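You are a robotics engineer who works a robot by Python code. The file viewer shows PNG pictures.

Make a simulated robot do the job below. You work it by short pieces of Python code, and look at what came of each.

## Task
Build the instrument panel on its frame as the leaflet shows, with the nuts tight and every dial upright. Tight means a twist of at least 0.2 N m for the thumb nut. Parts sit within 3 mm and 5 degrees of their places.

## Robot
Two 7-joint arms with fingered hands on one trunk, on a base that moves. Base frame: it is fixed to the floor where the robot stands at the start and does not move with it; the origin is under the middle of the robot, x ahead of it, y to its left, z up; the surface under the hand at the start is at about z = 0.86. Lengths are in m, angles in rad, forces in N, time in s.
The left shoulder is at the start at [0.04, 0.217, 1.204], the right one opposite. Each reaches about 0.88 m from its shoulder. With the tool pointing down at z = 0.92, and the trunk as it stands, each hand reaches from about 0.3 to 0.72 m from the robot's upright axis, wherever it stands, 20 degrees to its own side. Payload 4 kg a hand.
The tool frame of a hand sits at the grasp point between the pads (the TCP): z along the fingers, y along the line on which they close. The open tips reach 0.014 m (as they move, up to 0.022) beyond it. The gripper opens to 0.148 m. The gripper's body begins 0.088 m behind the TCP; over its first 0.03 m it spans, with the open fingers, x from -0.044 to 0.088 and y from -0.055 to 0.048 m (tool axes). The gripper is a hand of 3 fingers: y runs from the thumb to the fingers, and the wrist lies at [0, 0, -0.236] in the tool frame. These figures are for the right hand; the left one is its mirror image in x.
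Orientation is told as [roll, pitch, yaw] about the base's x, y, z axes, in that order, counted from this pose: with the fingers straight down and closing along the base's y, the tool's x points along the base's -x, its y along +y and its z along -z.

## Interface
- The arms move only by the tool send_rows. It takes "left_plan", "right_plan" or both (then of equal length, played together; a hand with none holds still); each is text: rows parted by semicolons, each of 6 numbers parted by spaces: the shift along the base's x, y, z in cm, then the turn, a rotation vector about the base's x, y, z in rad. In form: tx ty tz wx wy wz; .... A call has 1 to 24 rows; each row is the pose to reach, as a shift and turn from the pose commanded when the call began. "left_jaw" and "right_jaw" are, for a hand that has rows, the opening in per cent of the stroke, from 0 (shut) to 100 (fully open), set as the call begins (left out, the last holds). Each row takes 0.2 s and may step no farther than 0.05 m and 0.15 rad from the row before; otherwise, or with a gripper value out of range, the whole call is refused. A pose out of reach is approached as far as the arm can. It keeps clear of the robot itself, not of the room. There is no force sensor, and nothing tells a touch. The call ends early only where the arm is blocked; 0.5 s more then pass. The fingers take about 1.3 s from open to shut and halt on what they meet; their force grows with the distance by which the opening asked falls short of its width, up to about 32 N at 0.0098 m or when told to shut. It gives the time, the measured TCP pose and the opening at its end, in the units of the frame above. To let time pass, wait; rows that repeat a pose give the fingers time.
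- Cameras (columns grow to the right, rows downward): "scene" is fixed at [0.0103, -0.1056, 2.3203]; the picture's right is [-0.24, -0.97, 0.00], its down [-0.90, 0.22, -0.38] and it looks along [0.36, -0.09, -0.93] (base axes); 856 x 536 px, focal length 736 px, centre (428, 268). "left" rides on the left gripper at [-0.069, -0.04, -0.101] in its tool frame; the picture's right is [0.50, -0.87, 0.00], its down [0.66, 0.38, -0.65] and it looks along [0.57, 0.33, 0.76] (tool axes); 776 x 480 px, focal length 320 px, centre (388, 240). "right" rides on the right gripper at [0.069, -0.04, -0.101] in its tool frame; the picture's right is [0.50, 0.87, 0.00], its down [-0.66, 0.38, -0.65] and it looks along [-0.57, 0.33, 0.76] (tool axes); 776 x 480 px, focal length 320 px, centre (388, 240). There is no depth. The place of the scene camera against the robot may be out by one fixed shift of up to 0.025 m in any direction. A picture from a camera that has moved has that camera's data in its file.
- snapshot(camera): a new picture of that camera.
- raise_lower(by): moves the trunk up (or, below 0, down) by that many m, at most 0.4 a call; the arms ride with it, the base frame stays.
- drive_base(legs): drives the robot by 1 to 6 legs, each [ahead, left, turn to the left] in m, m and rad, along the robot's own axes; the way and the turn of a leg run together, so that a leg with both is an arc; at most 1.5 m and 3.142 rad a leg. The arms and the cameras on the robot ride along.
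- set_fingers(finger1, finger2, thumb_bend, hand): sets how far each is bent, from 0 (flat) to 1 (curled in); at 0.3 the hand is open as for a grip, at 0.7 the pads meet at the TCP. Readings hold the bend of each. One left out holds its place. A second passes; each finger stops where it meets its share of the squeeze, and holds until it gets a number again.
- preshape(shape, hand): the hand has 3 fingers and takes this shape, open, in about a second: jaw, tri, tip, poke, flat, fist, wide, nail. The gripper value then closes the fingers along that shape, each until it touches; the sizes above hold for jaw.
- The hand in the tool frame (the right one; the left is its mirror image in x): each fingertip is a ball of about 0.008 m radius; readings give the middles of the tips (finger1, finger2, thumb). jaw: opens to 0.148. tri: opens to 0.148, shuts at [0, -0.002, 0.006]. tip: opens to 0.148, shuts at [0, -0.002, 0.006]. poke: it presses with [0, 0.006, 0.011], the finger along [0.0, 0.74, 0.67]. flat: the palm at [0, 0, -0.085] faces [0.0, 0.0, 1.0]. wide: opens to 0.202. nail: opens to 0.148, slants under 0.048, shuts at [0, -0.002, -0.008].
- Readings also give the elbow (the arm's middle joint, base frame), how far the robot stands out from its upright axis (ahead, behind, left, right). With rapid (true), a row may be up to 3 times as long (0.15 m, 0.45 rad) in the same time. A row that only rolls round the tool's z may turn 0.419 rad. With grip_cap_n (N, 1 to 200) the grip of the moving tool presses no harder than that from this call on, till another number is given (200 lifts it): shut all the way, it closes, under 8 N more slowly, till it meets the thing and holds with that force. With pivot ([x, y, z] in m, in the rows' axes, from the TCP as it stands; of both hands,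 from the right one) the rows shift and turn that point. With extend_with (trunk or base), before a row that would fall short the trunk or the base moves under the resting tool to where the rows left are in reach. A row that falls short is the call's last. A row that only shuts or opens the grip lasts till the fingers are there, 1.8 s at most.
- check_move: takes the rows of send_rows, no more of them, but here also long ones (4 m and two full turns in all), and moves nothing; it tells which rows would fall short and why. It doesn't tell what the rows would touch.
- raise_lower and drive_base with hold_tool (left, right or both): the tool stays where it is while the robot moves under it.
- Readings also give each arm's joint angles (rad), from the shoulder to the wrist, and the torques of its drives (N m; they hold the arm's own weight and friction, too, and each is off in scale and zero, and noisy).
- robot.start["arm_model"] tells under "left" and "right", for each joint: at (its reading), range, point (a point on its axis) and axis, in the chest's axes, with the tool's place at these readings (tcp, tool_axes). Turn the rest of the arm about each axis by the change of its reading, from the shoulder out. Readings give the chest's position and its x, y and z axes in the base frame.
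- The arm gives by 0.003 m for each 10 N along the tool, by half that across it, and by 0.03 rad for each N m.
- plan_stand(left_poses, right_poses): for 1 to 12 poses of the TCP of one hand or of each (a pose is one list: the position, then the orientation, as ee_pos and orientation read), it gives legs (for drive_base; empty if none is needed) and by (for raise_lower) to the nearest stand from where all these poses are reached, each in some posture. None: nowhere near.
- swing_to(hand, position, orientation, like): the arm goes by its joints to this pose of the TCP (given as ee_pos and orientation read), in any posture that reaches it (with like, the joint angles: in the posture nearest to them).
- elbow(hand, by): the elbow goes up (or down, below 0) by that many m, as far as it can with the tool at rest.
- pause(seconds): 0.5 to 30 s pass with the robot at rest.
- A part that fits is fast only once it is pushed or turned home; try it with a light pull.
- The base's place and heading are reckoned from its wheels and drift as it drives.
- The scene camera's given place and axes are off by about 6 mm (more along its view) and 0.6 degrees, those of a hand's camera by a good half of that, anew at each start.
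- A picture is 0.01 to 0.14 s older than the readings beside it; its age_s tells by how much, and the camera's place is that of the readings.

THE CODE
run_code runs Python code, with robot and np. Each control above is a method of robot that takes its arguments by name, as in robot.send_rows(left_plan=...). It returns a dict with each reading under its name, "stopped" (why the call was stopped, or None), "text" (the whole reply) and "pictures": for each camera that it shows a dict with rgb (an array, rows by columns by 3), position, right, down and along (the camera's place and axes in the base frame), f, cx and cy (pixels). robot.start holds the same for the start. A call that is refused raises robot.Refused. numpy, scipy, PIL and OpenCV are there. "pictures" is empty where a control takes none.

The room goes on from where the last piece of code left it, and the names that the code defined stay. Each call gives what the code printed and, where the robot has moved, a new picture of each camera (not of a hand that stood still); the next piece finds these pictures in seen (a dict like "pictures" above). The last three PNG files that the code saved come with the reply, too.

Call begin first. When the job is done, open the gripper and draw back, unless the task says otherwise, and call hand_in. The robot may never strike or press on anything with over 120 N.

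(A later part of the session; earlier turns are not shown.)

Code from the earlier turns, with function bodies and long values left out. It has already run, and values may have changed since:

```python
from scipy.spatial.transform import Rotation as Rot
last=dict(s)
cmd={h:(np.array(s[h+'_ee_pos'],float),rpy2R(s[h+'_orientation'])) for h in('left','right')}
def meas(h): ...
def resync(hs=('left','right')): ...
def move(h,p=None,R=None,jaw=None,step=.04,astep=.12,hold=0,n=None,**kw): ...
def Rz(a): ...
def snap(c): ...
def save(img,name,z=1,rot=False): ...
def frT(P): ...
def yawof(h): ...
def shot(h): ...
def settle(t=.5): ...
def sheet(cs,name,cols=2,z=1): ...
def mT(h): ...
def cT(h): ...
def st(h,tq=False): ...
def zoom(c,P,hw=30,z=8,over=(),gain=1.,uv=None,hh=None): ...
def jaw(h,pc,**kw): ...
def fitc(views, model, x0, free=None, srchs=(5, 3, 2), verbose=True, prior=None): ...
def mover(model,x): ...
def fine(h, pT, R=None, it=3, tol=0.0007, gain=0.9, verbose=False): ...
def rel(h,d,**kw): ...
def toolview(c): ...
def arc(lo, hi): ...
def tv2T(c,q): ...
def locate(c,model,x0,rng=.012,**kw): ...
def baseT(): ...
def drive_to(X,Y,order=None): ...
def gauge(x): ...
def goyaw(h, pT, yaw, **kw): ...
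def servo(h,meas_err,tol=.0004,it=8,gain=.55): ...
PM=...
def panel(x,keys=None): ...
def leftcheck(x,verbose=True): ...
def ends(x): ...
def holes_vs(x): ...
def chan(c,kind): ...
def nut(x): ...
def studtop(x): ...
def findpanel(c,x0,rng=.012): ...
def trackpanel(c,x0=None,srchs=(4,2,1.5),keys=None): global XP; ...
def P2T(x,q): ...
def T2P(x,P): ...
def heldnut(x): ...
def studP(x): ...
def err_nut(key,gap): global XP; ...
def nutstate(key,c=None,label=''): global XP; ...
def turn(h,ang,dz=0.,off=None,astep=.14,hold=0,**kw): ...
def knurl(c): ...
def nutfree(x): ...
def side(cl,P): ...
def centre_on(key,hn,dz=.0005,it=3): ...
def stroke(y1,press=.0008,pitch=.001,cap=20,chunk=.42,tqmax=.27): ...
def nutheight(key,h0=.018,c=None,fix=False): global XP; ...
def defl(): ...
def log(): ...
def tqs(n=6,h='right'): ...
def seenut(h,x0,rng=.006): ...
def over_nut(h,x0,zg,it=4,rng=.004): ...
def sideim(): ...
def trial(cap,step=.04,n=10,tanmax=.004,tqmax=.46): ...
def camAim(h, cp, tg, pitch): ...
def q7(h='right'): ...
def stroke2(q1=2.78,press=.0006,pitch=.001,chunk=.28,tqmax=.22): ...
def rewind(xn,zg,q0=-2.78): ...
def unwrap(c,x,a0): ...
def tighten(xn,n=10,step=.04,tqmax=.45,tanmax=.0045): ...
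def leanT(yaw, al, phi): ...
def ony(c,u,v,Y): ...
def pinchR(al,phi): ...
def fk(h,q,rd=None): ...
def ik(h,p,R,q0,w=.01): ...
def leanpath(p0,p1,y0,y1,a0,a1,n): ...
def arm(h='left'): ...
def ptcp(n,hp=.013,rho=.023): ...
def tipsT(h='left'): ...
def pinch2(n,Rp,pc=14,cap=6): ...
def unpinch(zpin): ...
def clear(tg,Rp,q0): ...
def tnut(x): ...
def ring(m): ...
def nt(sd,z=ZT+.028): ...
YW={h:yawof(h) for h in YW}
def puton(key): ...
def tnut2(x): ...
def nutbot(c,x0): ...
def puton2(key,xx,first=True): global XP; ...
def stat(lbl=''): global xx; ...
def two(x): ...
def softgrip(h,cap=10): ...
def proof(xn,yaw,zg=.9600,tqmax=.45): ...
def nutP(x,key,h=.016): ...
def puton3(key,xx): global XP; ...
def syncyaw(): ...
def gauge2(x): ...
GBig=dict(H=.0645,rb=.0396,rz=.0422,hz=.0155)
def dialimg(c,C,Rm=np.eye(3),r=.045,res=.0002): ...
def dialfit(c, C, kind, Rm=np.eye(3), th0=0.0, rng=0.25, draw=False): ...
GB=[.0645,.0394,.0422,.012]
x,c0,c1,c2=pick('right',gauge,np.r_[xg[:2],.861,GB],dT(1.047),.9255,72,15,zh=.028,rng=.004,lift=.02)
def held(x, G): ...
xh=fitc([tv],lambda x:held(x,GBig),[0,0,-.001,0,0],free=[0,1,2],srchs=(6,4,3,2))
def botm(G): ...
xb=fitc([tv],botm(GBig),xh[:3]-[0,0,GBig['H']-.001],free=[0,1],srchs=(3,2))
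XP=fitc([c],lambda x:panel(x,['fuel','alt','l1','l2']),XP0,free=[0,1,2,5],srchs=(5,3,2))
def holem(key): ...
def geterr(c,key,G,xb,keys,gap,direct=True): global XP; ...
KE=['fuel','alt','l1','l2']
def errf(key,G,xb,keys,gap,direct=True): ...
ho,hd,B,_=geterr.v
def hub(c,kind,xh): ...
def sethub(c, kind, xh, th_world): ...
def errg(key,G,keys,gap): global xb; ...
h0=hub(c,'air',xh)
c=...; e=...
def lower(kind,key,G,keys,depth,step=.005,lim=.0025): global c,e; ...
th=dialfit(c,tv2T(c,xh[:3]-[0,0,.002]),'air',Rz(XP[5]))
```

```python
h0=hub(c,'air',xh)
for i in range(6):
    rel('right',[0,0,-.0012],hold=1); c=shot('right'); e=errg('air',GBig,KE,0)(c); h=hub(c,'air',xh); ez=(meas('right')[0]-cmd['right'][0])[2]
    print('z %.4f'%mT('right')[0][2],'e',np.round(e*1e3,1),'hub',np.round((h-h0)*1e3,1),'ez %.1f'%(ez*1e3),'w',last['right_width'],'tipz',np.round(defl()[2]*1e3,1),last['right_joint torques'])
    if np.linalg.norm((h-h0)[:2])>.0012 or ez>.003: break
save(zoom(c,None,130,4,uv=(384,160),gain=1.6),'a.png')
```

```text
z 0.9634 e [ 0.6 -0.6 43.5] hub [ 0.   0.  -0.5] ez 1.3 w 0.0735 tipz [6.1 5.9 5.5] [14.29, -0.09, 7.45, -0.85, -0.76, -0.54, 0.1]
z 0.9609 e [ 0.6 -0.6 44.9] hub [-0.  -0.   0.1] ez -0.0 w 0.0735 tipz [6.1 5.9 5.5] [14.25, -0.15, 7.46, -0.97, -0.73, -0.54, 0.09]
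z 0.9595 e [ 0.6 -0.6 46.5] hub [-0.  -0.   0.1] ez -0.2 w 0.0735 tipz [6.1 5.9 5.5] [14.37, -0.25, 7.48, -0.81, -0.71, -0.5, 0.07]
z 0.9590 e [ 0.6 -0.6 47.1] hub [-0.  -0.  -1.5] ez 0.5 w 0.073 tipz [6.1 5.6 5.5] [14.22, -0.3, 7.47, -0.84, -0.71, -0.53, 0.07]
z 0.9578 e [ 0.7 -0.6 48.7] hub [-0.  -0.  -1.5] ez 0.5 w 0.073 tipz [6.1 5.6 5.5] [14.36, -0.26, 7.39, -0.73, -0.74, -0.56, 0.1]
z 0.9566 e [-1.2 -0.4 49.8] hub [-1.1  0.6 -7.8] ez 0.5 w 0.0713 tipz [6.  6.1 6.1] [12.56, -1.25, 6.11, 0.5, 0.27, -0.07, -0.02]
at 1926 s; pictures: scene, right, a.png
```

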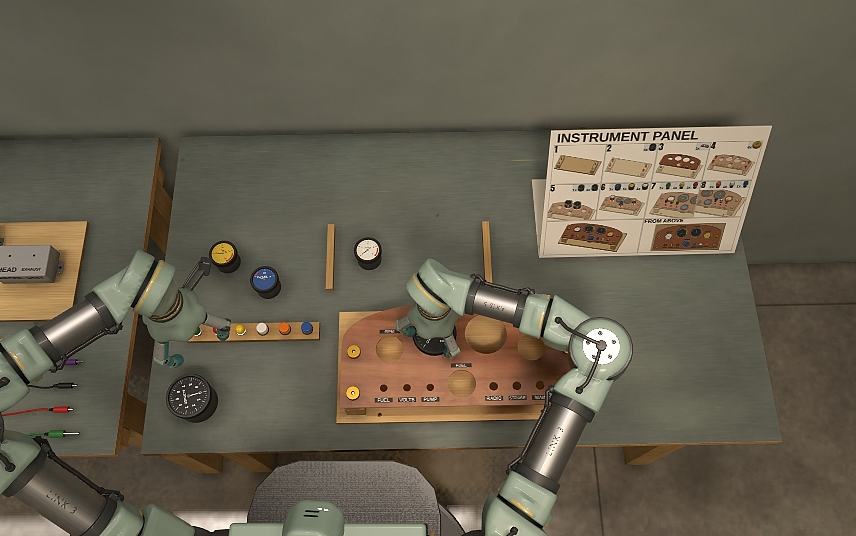

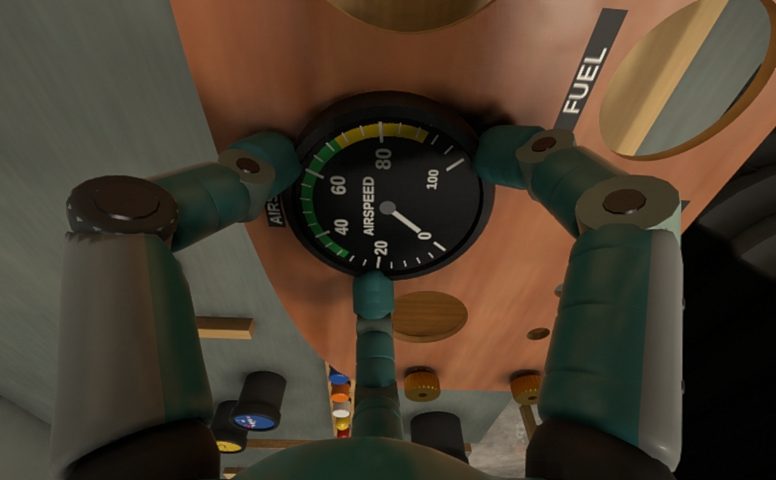

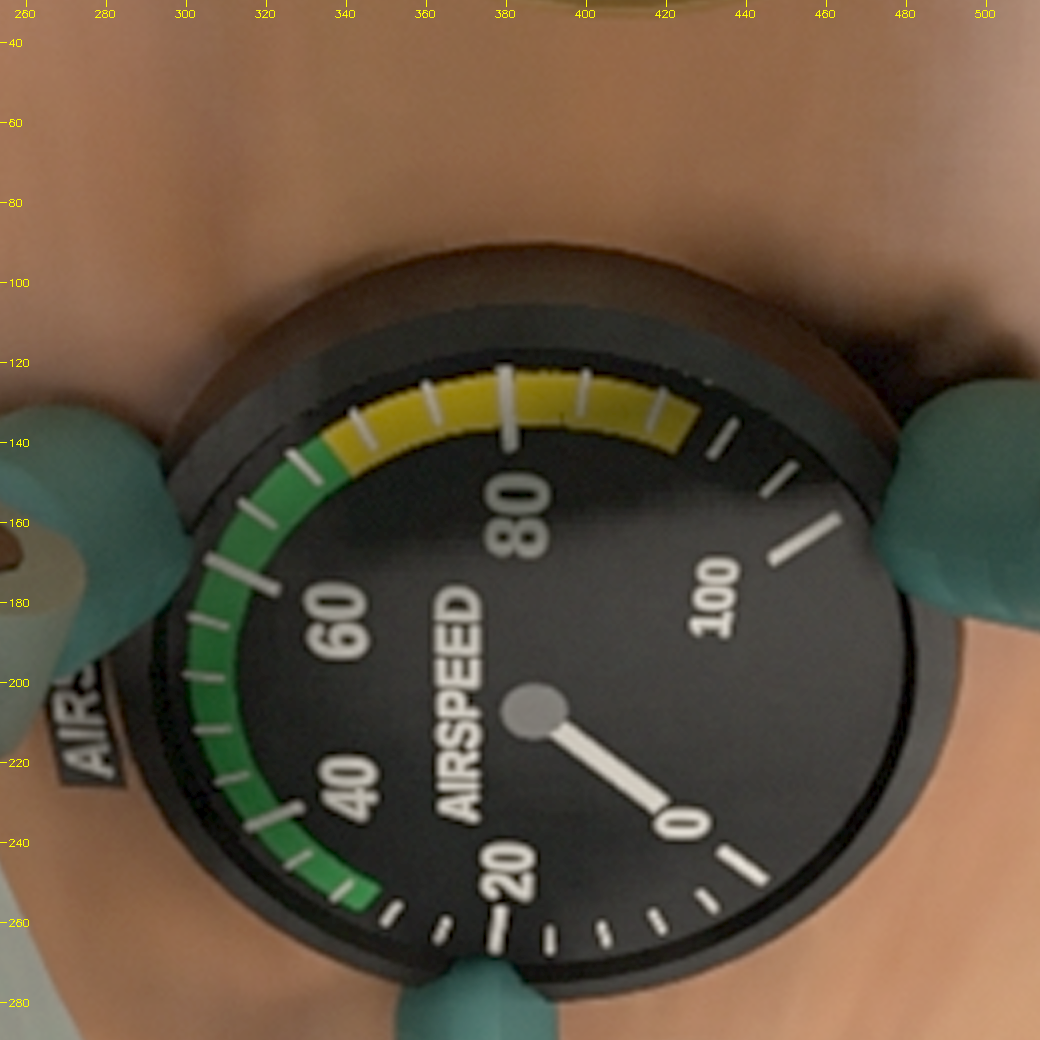

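```python
jaw('right',66); resync(['right']); rel('right',[0,0,.025],step=.01,hold=1); c=shot('right')
XP=fitc([c],lambda x:panel(x,KE+['rpm']),XP,free=[0,1,2,5],srchs=(4,2,1.5))
def seated(key,G):
    def m(y):
        Rm=Rot.from_rotvec([y[3],y[4],0]).as_matrix(); t=P2T(XP,[PM[key][0]+y[0],PM[key][1]+y[1],y[2]])
        return [(t,G['rz'],'rgb',0,arc(-1.1,-.05),Rm),(t-.0118*Rm[:,2],G['rz']+.0002,'rgb',0,arc(.3,1.1),Rm)]
    return m
y=fitc([c],seated('air',GBig),[0,0,.012,0,0],free=[2],srchs=(5,3,2)); y2=fitc([c],seated('air',GBig),y,free=[0,1,2],srchs=(3,2))
th=dialfit(c,P2T(XP,[*PM['air'][:2],y[2]-.002]),'air',Rz(XP[5])); print(np.degrees(th),dialfit.info)
sheet([zoom(c,P2T(XP,[*PM['air'][:2],.008]),110,4,[ring(m) for m in seated('air',GBig)(y)],gain=1.6),dialfit.pic],'a.png',2)
```

```text
fit [ 0.3581 -0.1568  0.941   0.      0.      0.0089] n 103 med 0.18 in 0.96
fit [0.     0.     0.0102 0.     0.    ] n 52 med 0.57 in 0.60
fit [-0.0003 -0.0006  0.0108  0.      0.    ] n 53 med 0.19 in 0.83
1.9105102919108918 (np.float64(59.51312515142261), np.float64(-0.0002769889890414895), np.float64(0.00010353938513756576))
at 1928 s; pictures: scene, right, a.png
```

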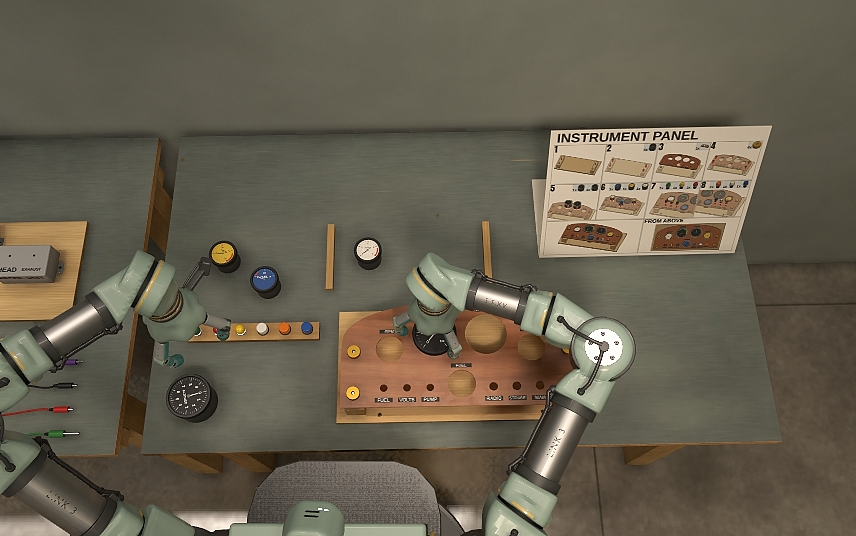

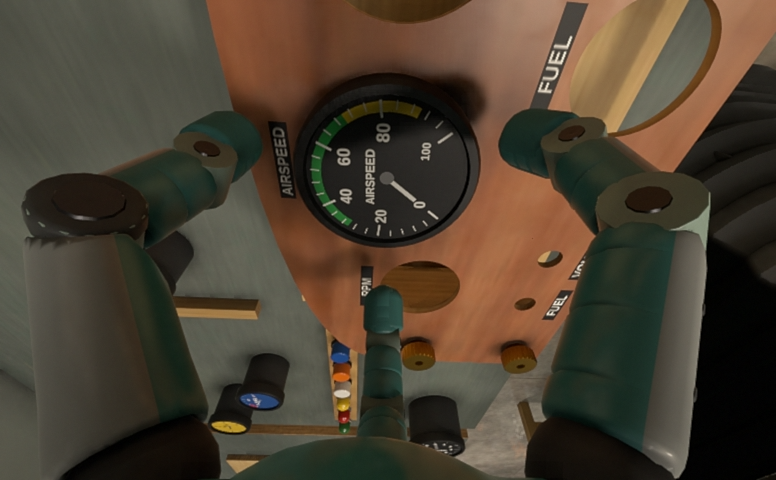

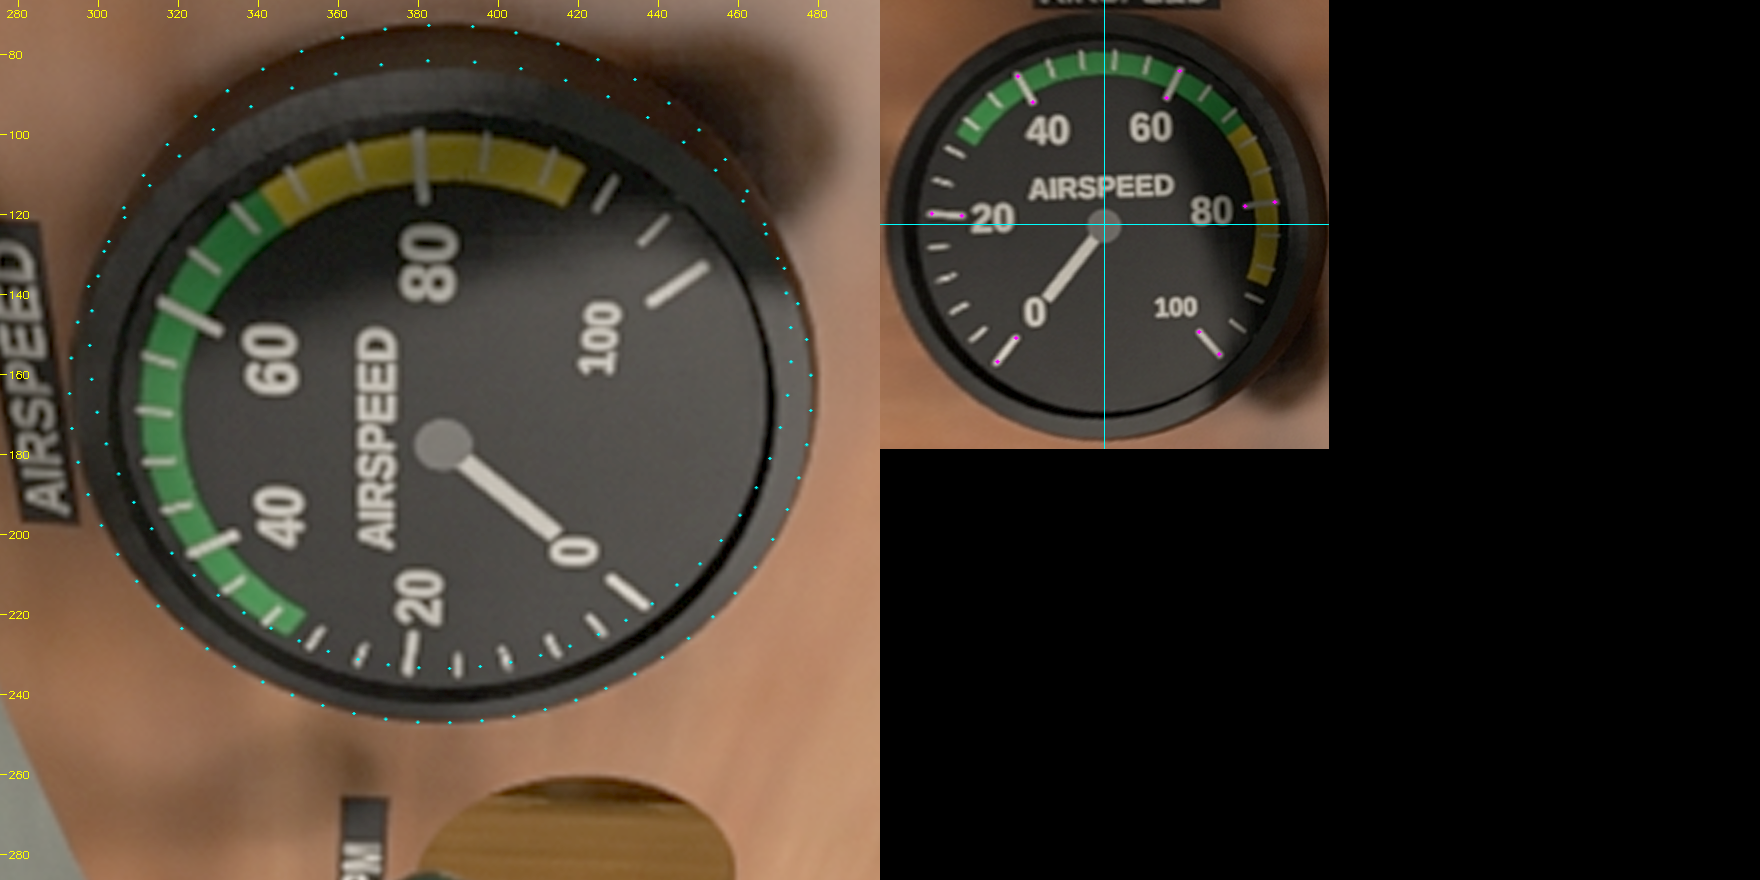

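```python
import inspect
sc=snap('scene'); c=shot('right')
save(sc['rgb'],'s.png',1.8); save(c['rgb'],'r.png',1.5)
st('right'); print(baseT(),YW,q7())
```

```text
right T [ 0.4741 -0.1051  0.98  ] yaw 1.127 err mm [ 1.8  0.3 -1.8] mrad [ 1. -4.  1.] w 0.0976 q [1.827, 0.607, -1.747, 1.869, -1.939, 1.789, 1.108]
[ 0.0077  0.0463 -0.0141] {'left': np.float64(0.008892802759262852), 'right': np.float64(1.1261383134130556)} 1.108
at 1928 s; pictures: s.png, r.png
```

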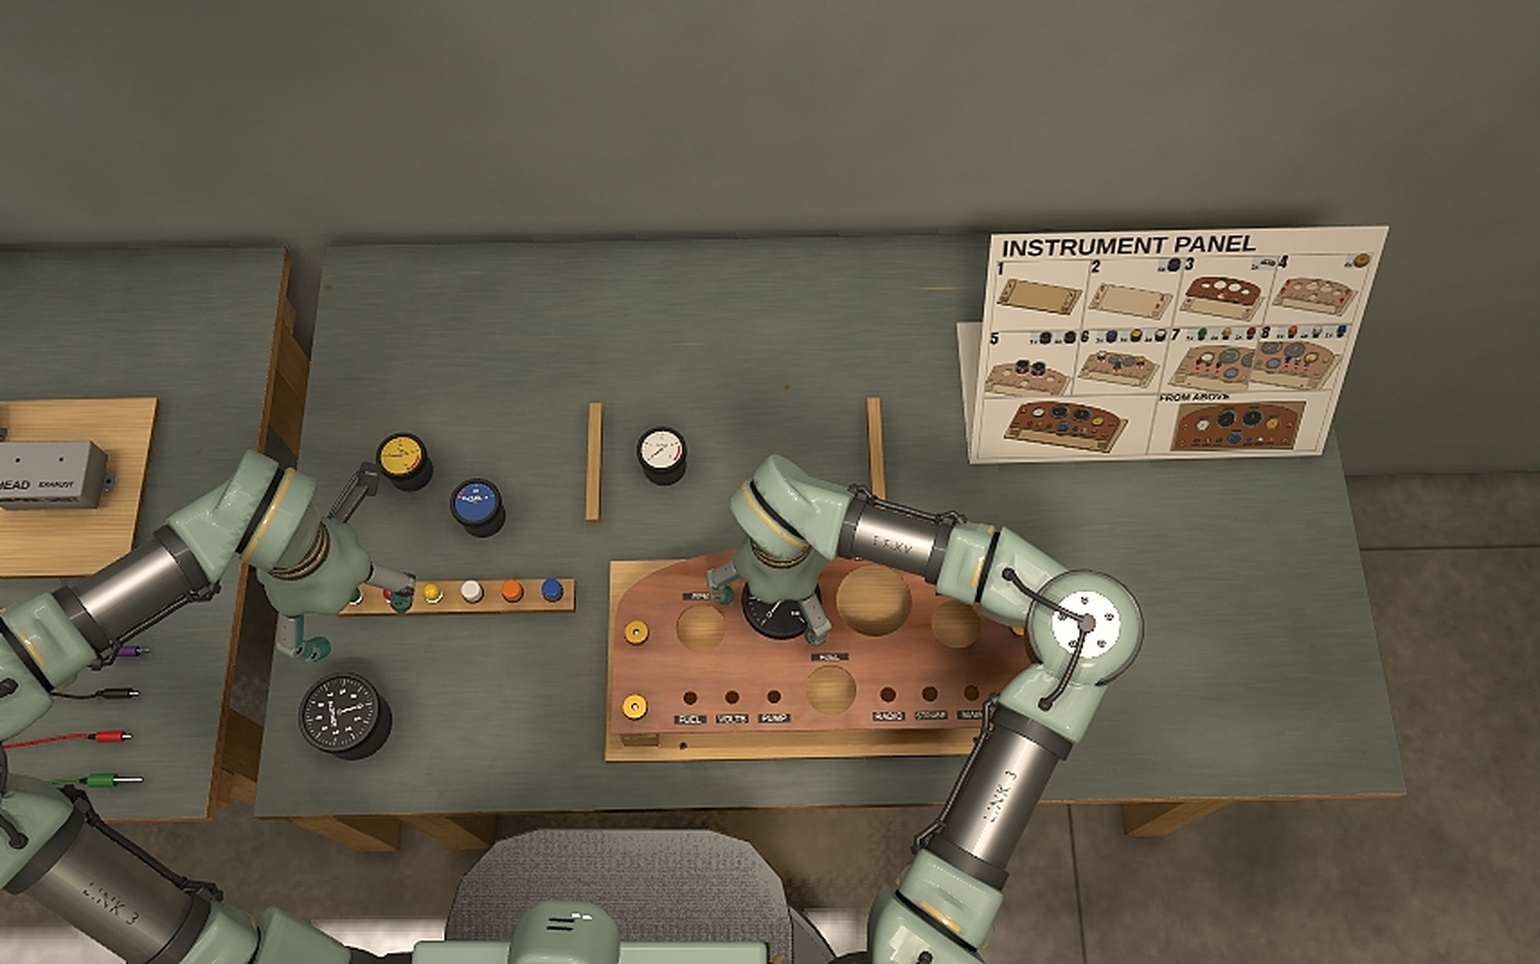

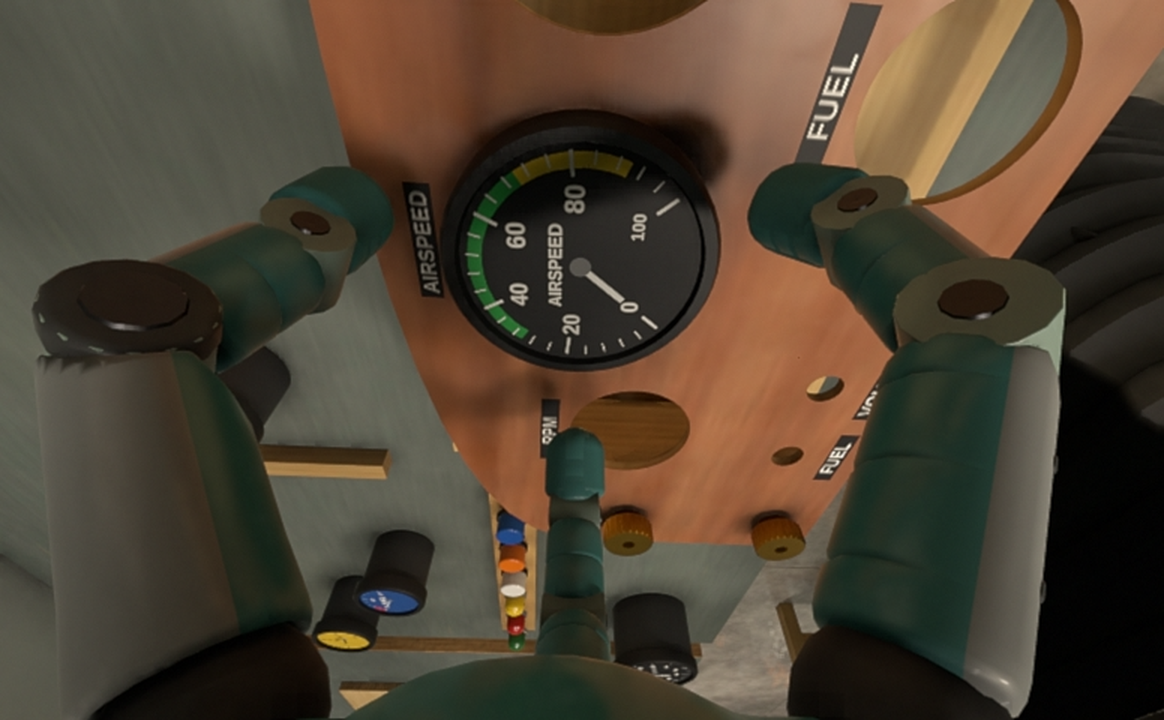

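```python
KE=['fuel','alt','l1','l2']
def seatinfo(c,key,G,kind,keys,y0=(0,0,.011,0,0),xp0=None):
    global XP
    XP=fitc([c],lambda x:panel(x,keys),XP if xp0 is None else xp0,free=[0,1,2,5],srchs=(4,2,1.5))
    y=fitc([c],seated(key,G),y0,free=[0,1,2],srchs=(4,2,1.5))
    t=P2T(XP,[PM[key][0]+y[0],PM[key][1]+y[1],y[2]])
    th=dialfit(c,t-[0,0,.002],kind,Rz(XP[5])); print('dial deg %.2f'%np.degrees(th),np.round(dialfit.info,4),'top',np.round(t,4))
    return y,t,th
y,t,th=seatinfo(c,'air',GBig,'air',KE)
sheet([zoom(c,t,110,3,mover(seated('air',GBig),y),gain=1.5),dialfit.pic],'a.png')
print(mT('right')[0],cT('right'))
```

```text
fit [ 0.3581 -0.1568  0.941   0.      0.      0.0095] n 77 med 0.17 in 0.95
fit [-0.0003 -0.0007  0.0108  0.      0.    ] n 50 med 0.18 in 0.88
dial deg 1.87 [62.1924  0.0001  0.0003] top [ 0.472  -0.1064  0.9518]
[ 0.4741 -0.1051  0.98  ] [ 0.4723 -0.1055  0.9818]
at 1928 s; pictures: a.png
```

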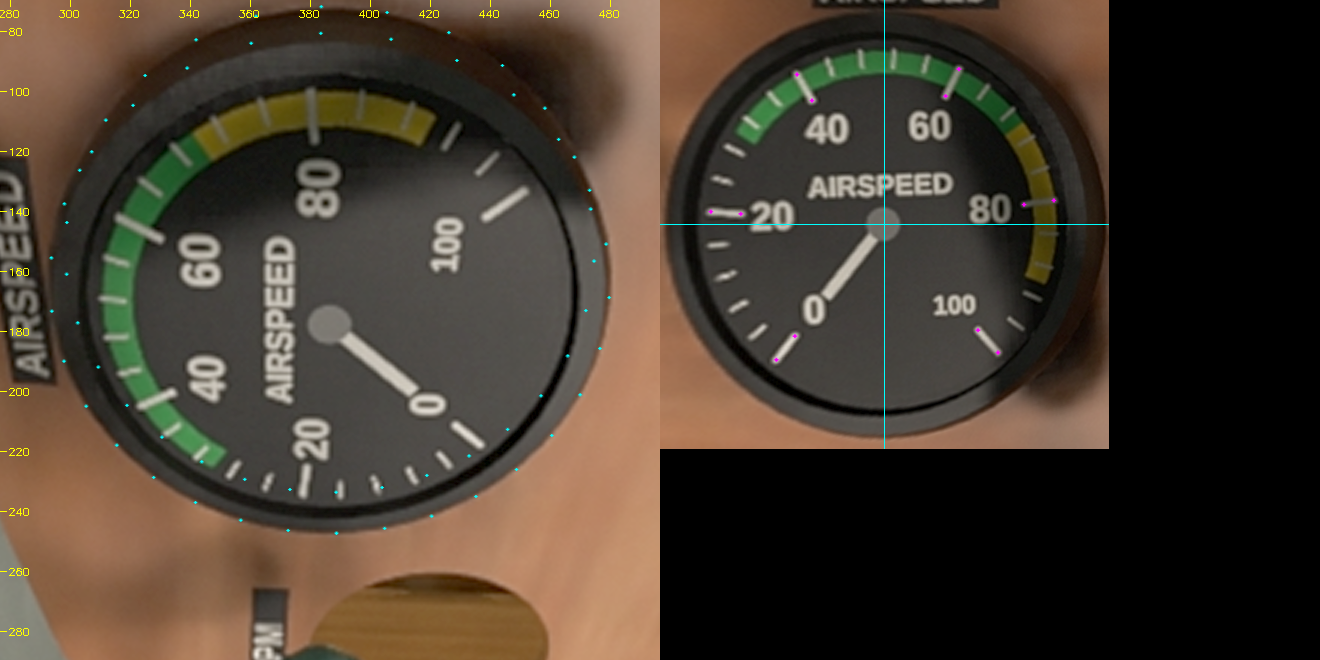

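```python
tg=np.array([t[0],t[1],.9565]); rel('right',tg-mT('right')[0]+[0,0,.004],step=.008,hold=1); print(fine('right',tg,it=3,tol=.0007)*1e3)
jaw('right',0,grip_cap_n=10); settle(); log()
c=shot('right'); y,t,th=seatinfo(c,'air',GBig,'air',KE)
turn('right',-th,hold=2); log()
c=shot('right'); y,t,th=seatinfo(c,'air',GBig,'air',KE)
sheet([zoom(c,t,150,3,mover(seated('air',GBig),y),gain=1.5),dialfit.pic],'a.png')
```

```text
[ 0.4106 -0.3746  1.1   ]
yaw 1.13 tq7 0.02 w 0.0794 rad [47.6 48.4 46.9] tan [-0.8 -0.8  0.4] z [6.3 6.  5.9] err [ 1.7 -0.2 -0.9] yawerr 0.001
fit [ 0.3577 -0.1568  0.9416  0.      0.      0.0092] n 72 med 0.07 in 0.99
fit [-0.0004 -0.0004  0.0105  0.      0.    ] n 51 med 0.23 in 0.82
dial deg 1.89 [52.5031  0.0001  0.0002] top [ 0.4715 -0.1062  0.9521]
yaw 1.09 tq7 0.22 w 0.0794 rad [48.8 49.2 46.9] tan [-1.6 -1.6  0.4] z [5.8 6.4 5.9] err [ 1.8  0.1 -1. ] yawerr 0.010
fit [ 0.3575 -0.1568  0.9414  0.      0.      0.0096] n 70 med 0.06 in 0.97
fit [-0.0003 -0.0006  0.0107  0.      0.    ] n 50 med 0.24 in 0.84
dial deg 1.83 [53.7873  0.0002  0.0003] top [ 0.4715 -0.1063  0.9521]
at 1934 s; pictures: scene, right, a.png
```

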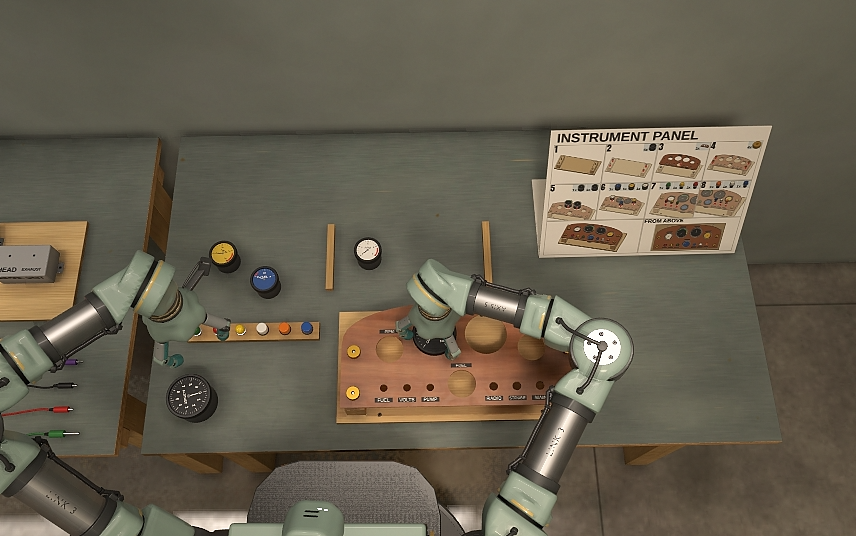

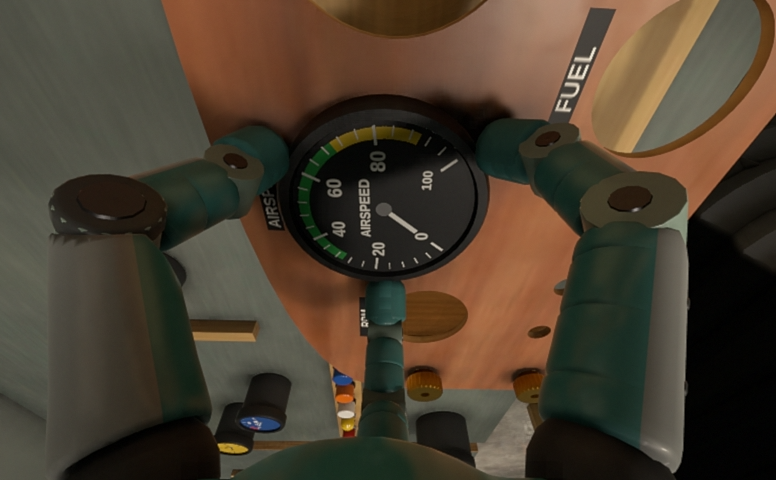

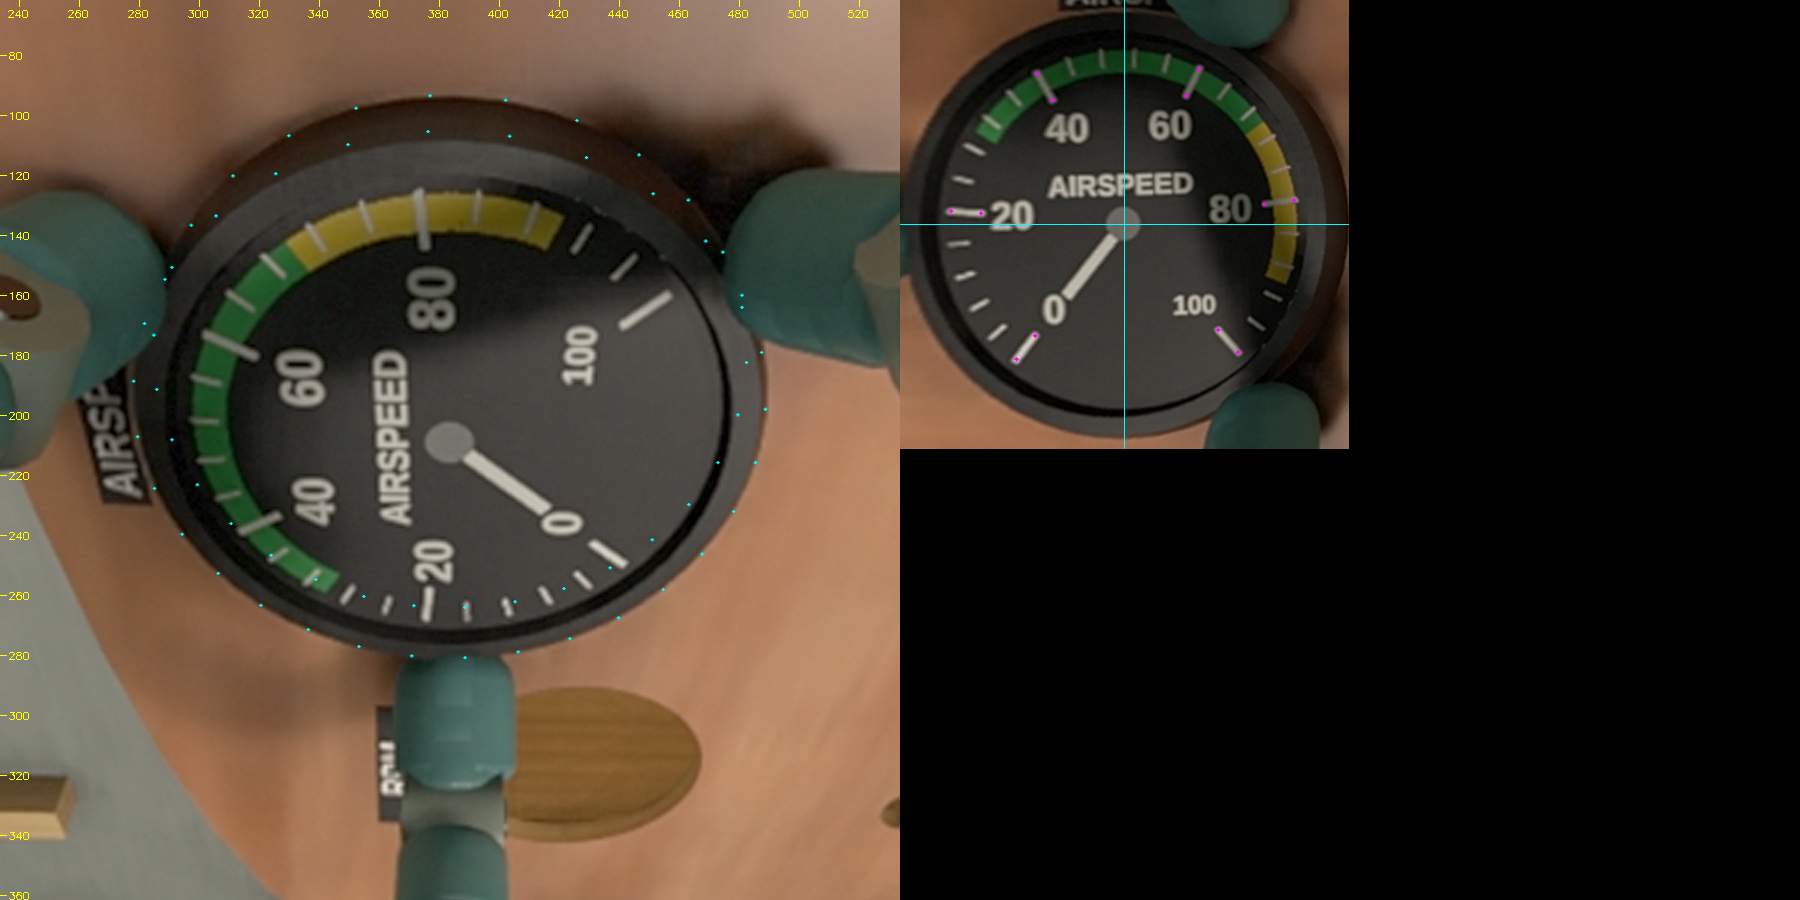

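```python
turn('right',np.radians(1.89),hold=1); log(); q0=np.array(last['right_joint torques'])
for k in range(2):
    rel('right',[0,0,.0015],hold=1); log(); print(np.round(np.array(last['right_joint torques'])-q0,2))
    c=shot('right'); y,t,th=seatinfo(c,'air',GBig,'air',KE)
sheet([zoom(c,t,150,3,mover(seated('air',GBig),y),gain=1.5),dialfit.pic],'a.png')
```

```text
yaw 1.13 tq7 0.08 w 0.0794 rad [48.2 50.8 46.9] tan [-0.3  0.2  0.4] z [6.  6.2 5.9] err [ 1.6 -0.4 -1. ] yawerr -0.002
yaw 1.13 tq7 0.16 w 0.0794 rad [48.2 50.8 46.9] tan [-0.3  0.2  0.4] z [6.  6.2 5.9] err [ 1.7 -0.5 -2.3] yawerr 0.000
[ 0.46  0.87  0.91  0.17 -0.13  0.09  0.08]
fit [ 0.3575 -0.1567  0.9414  0.      0.      0.0085] n 73 med 0.06 in 0.97
fit [-0.0003 -0.0005  0.0107  0.      0.    ] n 52 med 0.26 in 0.81
dial deg 1.76 [56.3773  0.0001  0.0002] top [ 0.4715 -0.1063  0.9521]
yaw 1.13 tq7 0.16 w 0.0794 rad [48.6 50.8 46.9] tan [0.6 0.2 0.4] z [5.9 6.2 5.9] err [ 1.7 -0.6 -3.5] yawerr 0.000
[ 1.51  1.01  1.6  -0.06 -0.15  0.15  0.08]
fit [ 0.3574 -0.1566  0.9412  0.      0.      0.0077] n 73 med 0.07 in 0.97
fit [-0.0002 -0.0005  0.0108  0.      0.    ] n 52 med 0.20 in 0.87
dial deg 1.79 [54.7013  0.0001  0.0003] top [ 0.4716 -0.1063  0.9521]
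at 1936 s; pictures: scene, a.png
```

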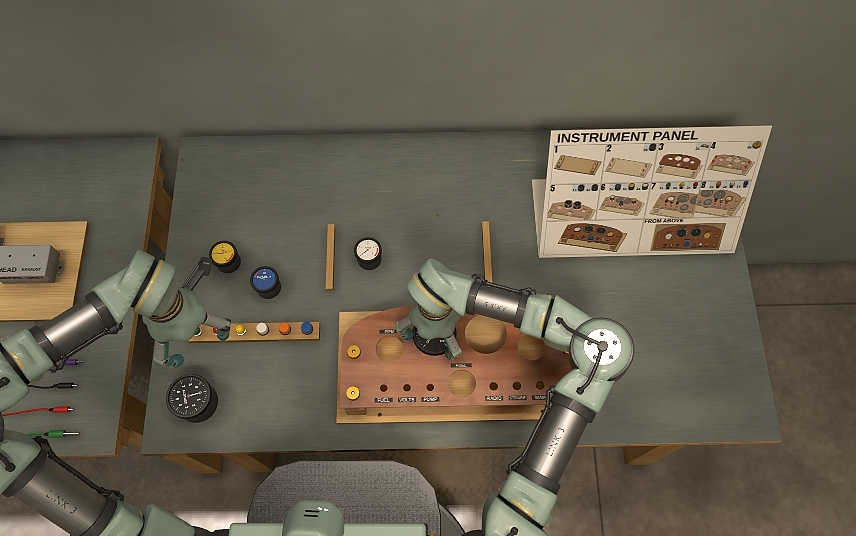

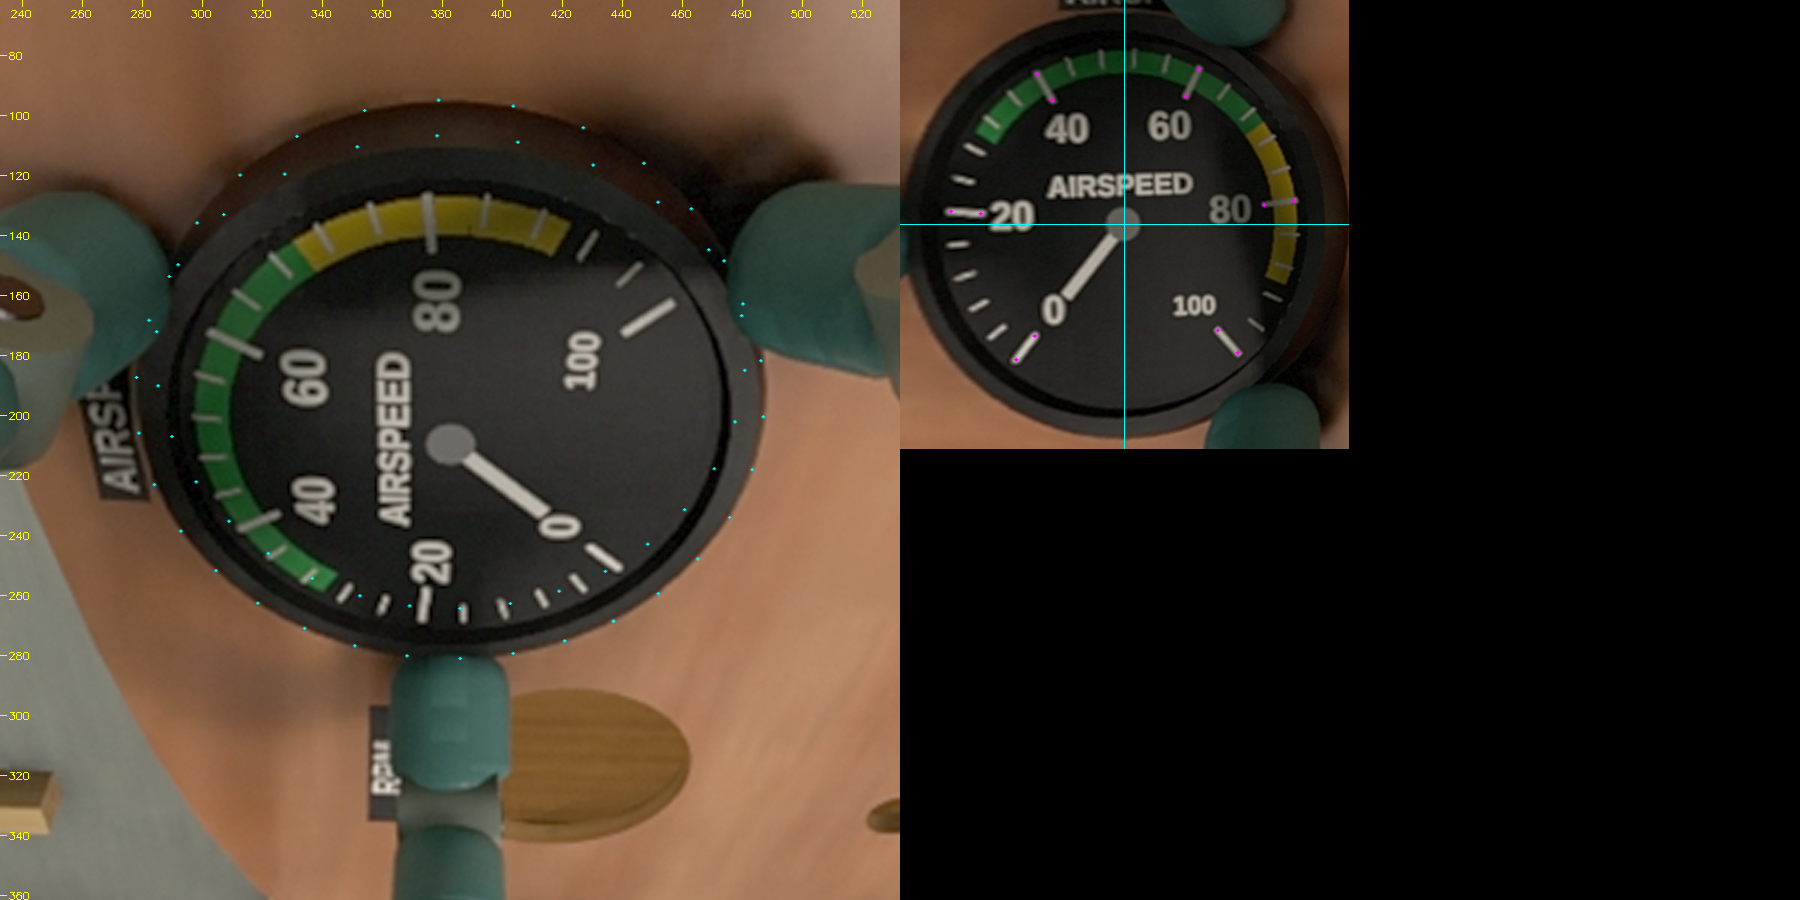

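```python
rel('right',[0,0,-.002],hold=1)
jaw('right',68,grip_cap_n=15); rel('right',[0,0,.09],step=.02)
b=baseT(); goyaw('right',[b[0]+.42,b[1]-.13,1.06],.8)
st('left'); st('right')
cl=shot('left'); save(cl['rgb'],'l.png',1.3)
print(last['text'][-900:])
```

```text
left T [0.4211 0.3041 1.1212] yaw 0.009 err mm [-0.5  0.8  0.3] mrad [0. 0. 0.] w 0.0764 q [-0.517, 2.424, 0.735, 1.936, -1.37, 1.613, -1.218]
right T [ 0.4291 -0.0831  1.0578] yaw 0.798 err mm [ 1.4  0.6 -2.2] mrad [ 0. -7. -2.] w 0.1001 q [1.95, 0.59, -1.625, 1.969, -1.862, 1.941, 1.499]
 2.424, 0.735, 1.936, -1.37, 1.613, -1.218]
left_joint torques: [11.31, 8.0, 4.1, -1.56, -0.07, 0.33, 0.01]
left_elbow: [0.316, 0.4282, 1.4042]
right_ee_pos: [0.3994, -0.1775, 1.0578]
right_orientation: [-0.005, -0.005, 0.571]
right_width: 0.1001
right_shape: jaw
right_bend: [0.43, 0.43, 0.43]
right_fingertips: [[0.0502, 0.0289, 0.0063], [-0.0502, 0.0295, 0.0057], [-0.0003, -0.0581, 0.0059]]
right_joint angles: [1.95, 0.59, -1.625, 1.969, -1.862, 1.941, 1.499]
right_joint torques: [12.35, -0.89, 6.94, -0.96, 0.16, -0.23, 0.09]
right_elbow: [0.2458, -0.4168, 1.2795]
right joints allow a turn about the tool's z of: [1.571, -4.538]
trunk travel left (down, up): [-0.331, 0.175]
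robot x, y, heading: [0.0179, 0.0434, -0.241]
stands out: [0.509, 0.276, 0.523, 0.457]
chest position: [0.0204, 0.0476, 1.1602]
chest axes: [[0.9712, -0.2383, -0.004], [0.2383, 0.9712, -0.0005], [0.004, -0.0004, 1.0]]
at 1940 s; pictures: scene, right, l.png
```

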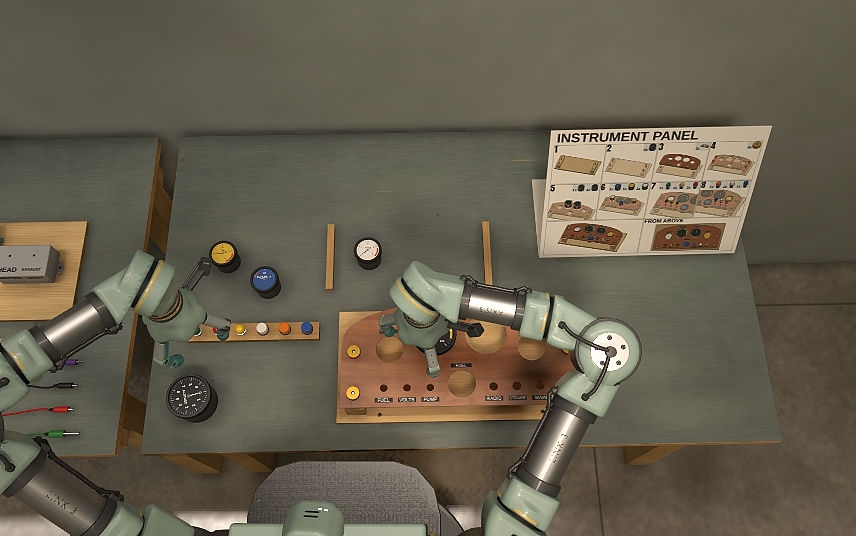

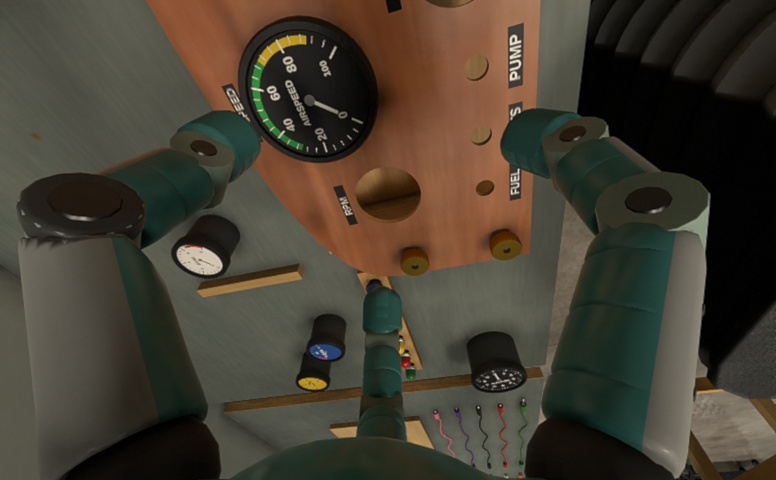

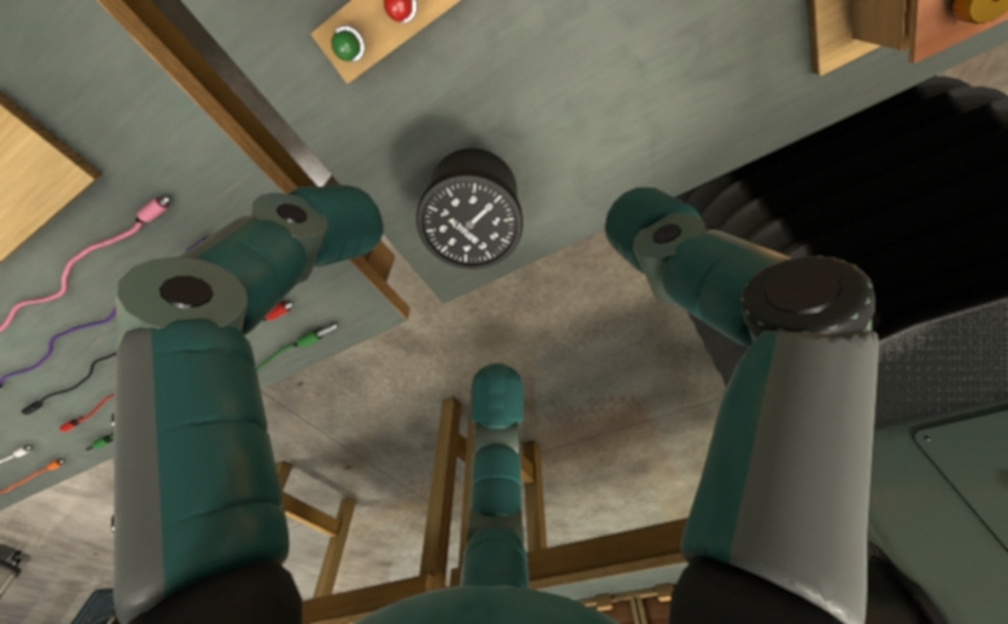

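```python
pL,RL=cmd['left'][0].copy(),cmd['left'][1].copy()
turn('left',-1.0); c1=shot('left')
ax=frT([1.,0,0]); move('left',pL+[0,0,.05],Rot.from_rotvec(ax*.6).as_matrix()@cmd['left'][1]); c2=shot('left')
move('left',pL,RL); YW['left']=yawof('left')
sheet([c1['rgb'][::-1,::-1],c2['rgb'][::-1,::-1]],'l.png',2,1.2)
```

```text
left T [0.4201 0.3023 1.1659] yaw -0.925 err mm [-1.5 -1.  -5. ] mrad [-85.  -4.  -2.] w 0.0765 q [-0.871, 2.555, 1.321, 1.89, -2.382, 2.77, -2.58]
clock: 1944.0
left_ee_pos: [0.4773, 0.2001, 1.1659]
left_orientation: [0.307, 0.425, -1.152]
left_width: 0.0765
left_shape: jaw
left_bend: [0.49, 0.49, 0.49]
left_fingertips: [[-0.0399, 0.0227, 0.006], [0.0397, 0.0228, 0.0059], [0.0002, -0.0462, 0.0058]]
left_joint angles: [-0.871, 2.555, 1.321, 1.8
Traceback (most recent call last):
  File "code204", line 3, in <module>
    ax=frT([1.,0,0]); move('left',pL+[0,0,.05],Rot.from_rotvec(ax*.6).as_matrix()@cmd['left'][1]); c2=shot('left')
                      ~~~~^^^^^^^^^^^^^^^^^^^^^^^^^^^^^^^^^^^^^^^^^^^^^^^^^^^^^^^^^^^^^^^^^^^^^^^
  File "code3", line 37, in move
    return send({h:ps},{h:jaw},**kw)
  File "code18", line 21, in send
    print(r['text'][:300]); resync(list(plans)); raise Short()
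                                                 ^^^^^^^^^^^^^
Short
at 1944 s; pictures: scene, left
```

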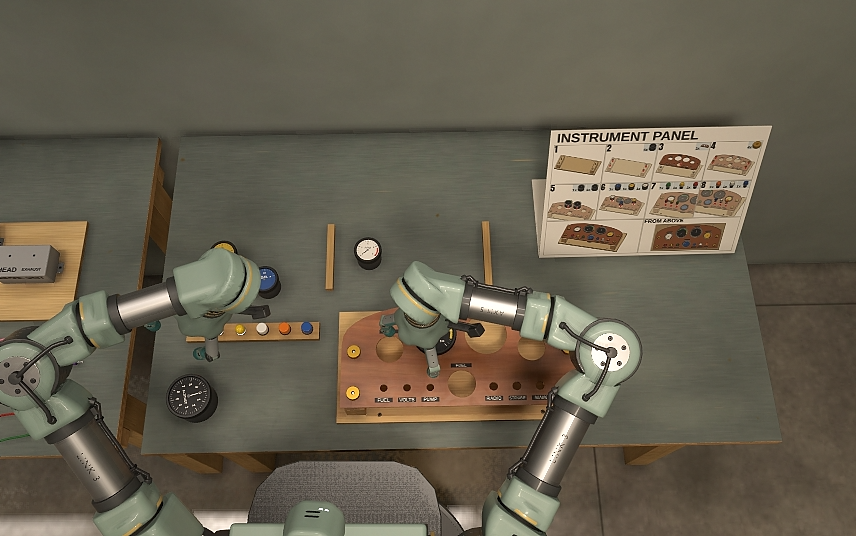

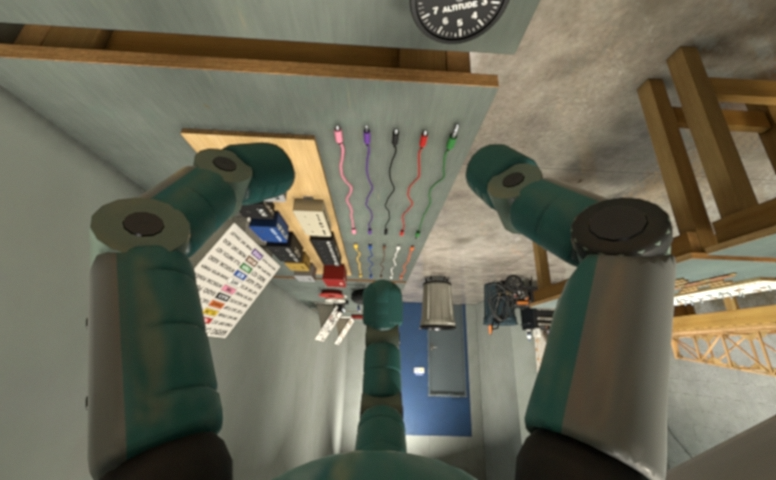

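```python
move('left',pL,RL,tol=.02); YW['left']=yawof('left'); st('left')
drive_to(-.03,.48); resync(); syncyaw(); st('right')
c=shot('right'); x=locate(c,gauge,np.r_[.358,.364,.861,GB],.02)
th=dialfit(c,[x[0],x[1],.861+.0645-.002],'alt',th0=np.radians(-75),rng=.3); print(np.degrees(th),dialfit.info)
sheet([zoom(c,x[:3]+[0,0,.03],80,3,mover(gauge,x),gain=1.5),dialfit.pic],'a.png')
```

```text
left T [0.4222 0.3043 1.1189] yaw 0.012 err mm [ 0.6  1.  -2. ] mrad [-8.  2.  3.] w 0.0765 q [-0.958, 2.253, 1.4, 1.925, -1.84, 2.138, -1.244]
base [0.0729, 0.4769, -0.243] T [-0.0362  0.4811] -0.9228744216790032
right T [0.3892 0.3483 1.0583] yaw 0.800 err mm [0. 0. 0.] mrad [0. 0. 0.] w 0.1001 q [1.957, 0.588, -1.625, 1.962, -1.857, 1.95, 1.491]
fit [0.3578 0.3706 0.861  0.0645 0.0394 0.0422 0.012 ] n 69 med 0.27 in 0.84
-74.30065036834274 (np.float64(66.33295157988582), np.float64(7.054076564333912e-05), np.float64(-3.9515319115239405e-05))
at 1950 s; pictures: scene, right, left, a.png
```

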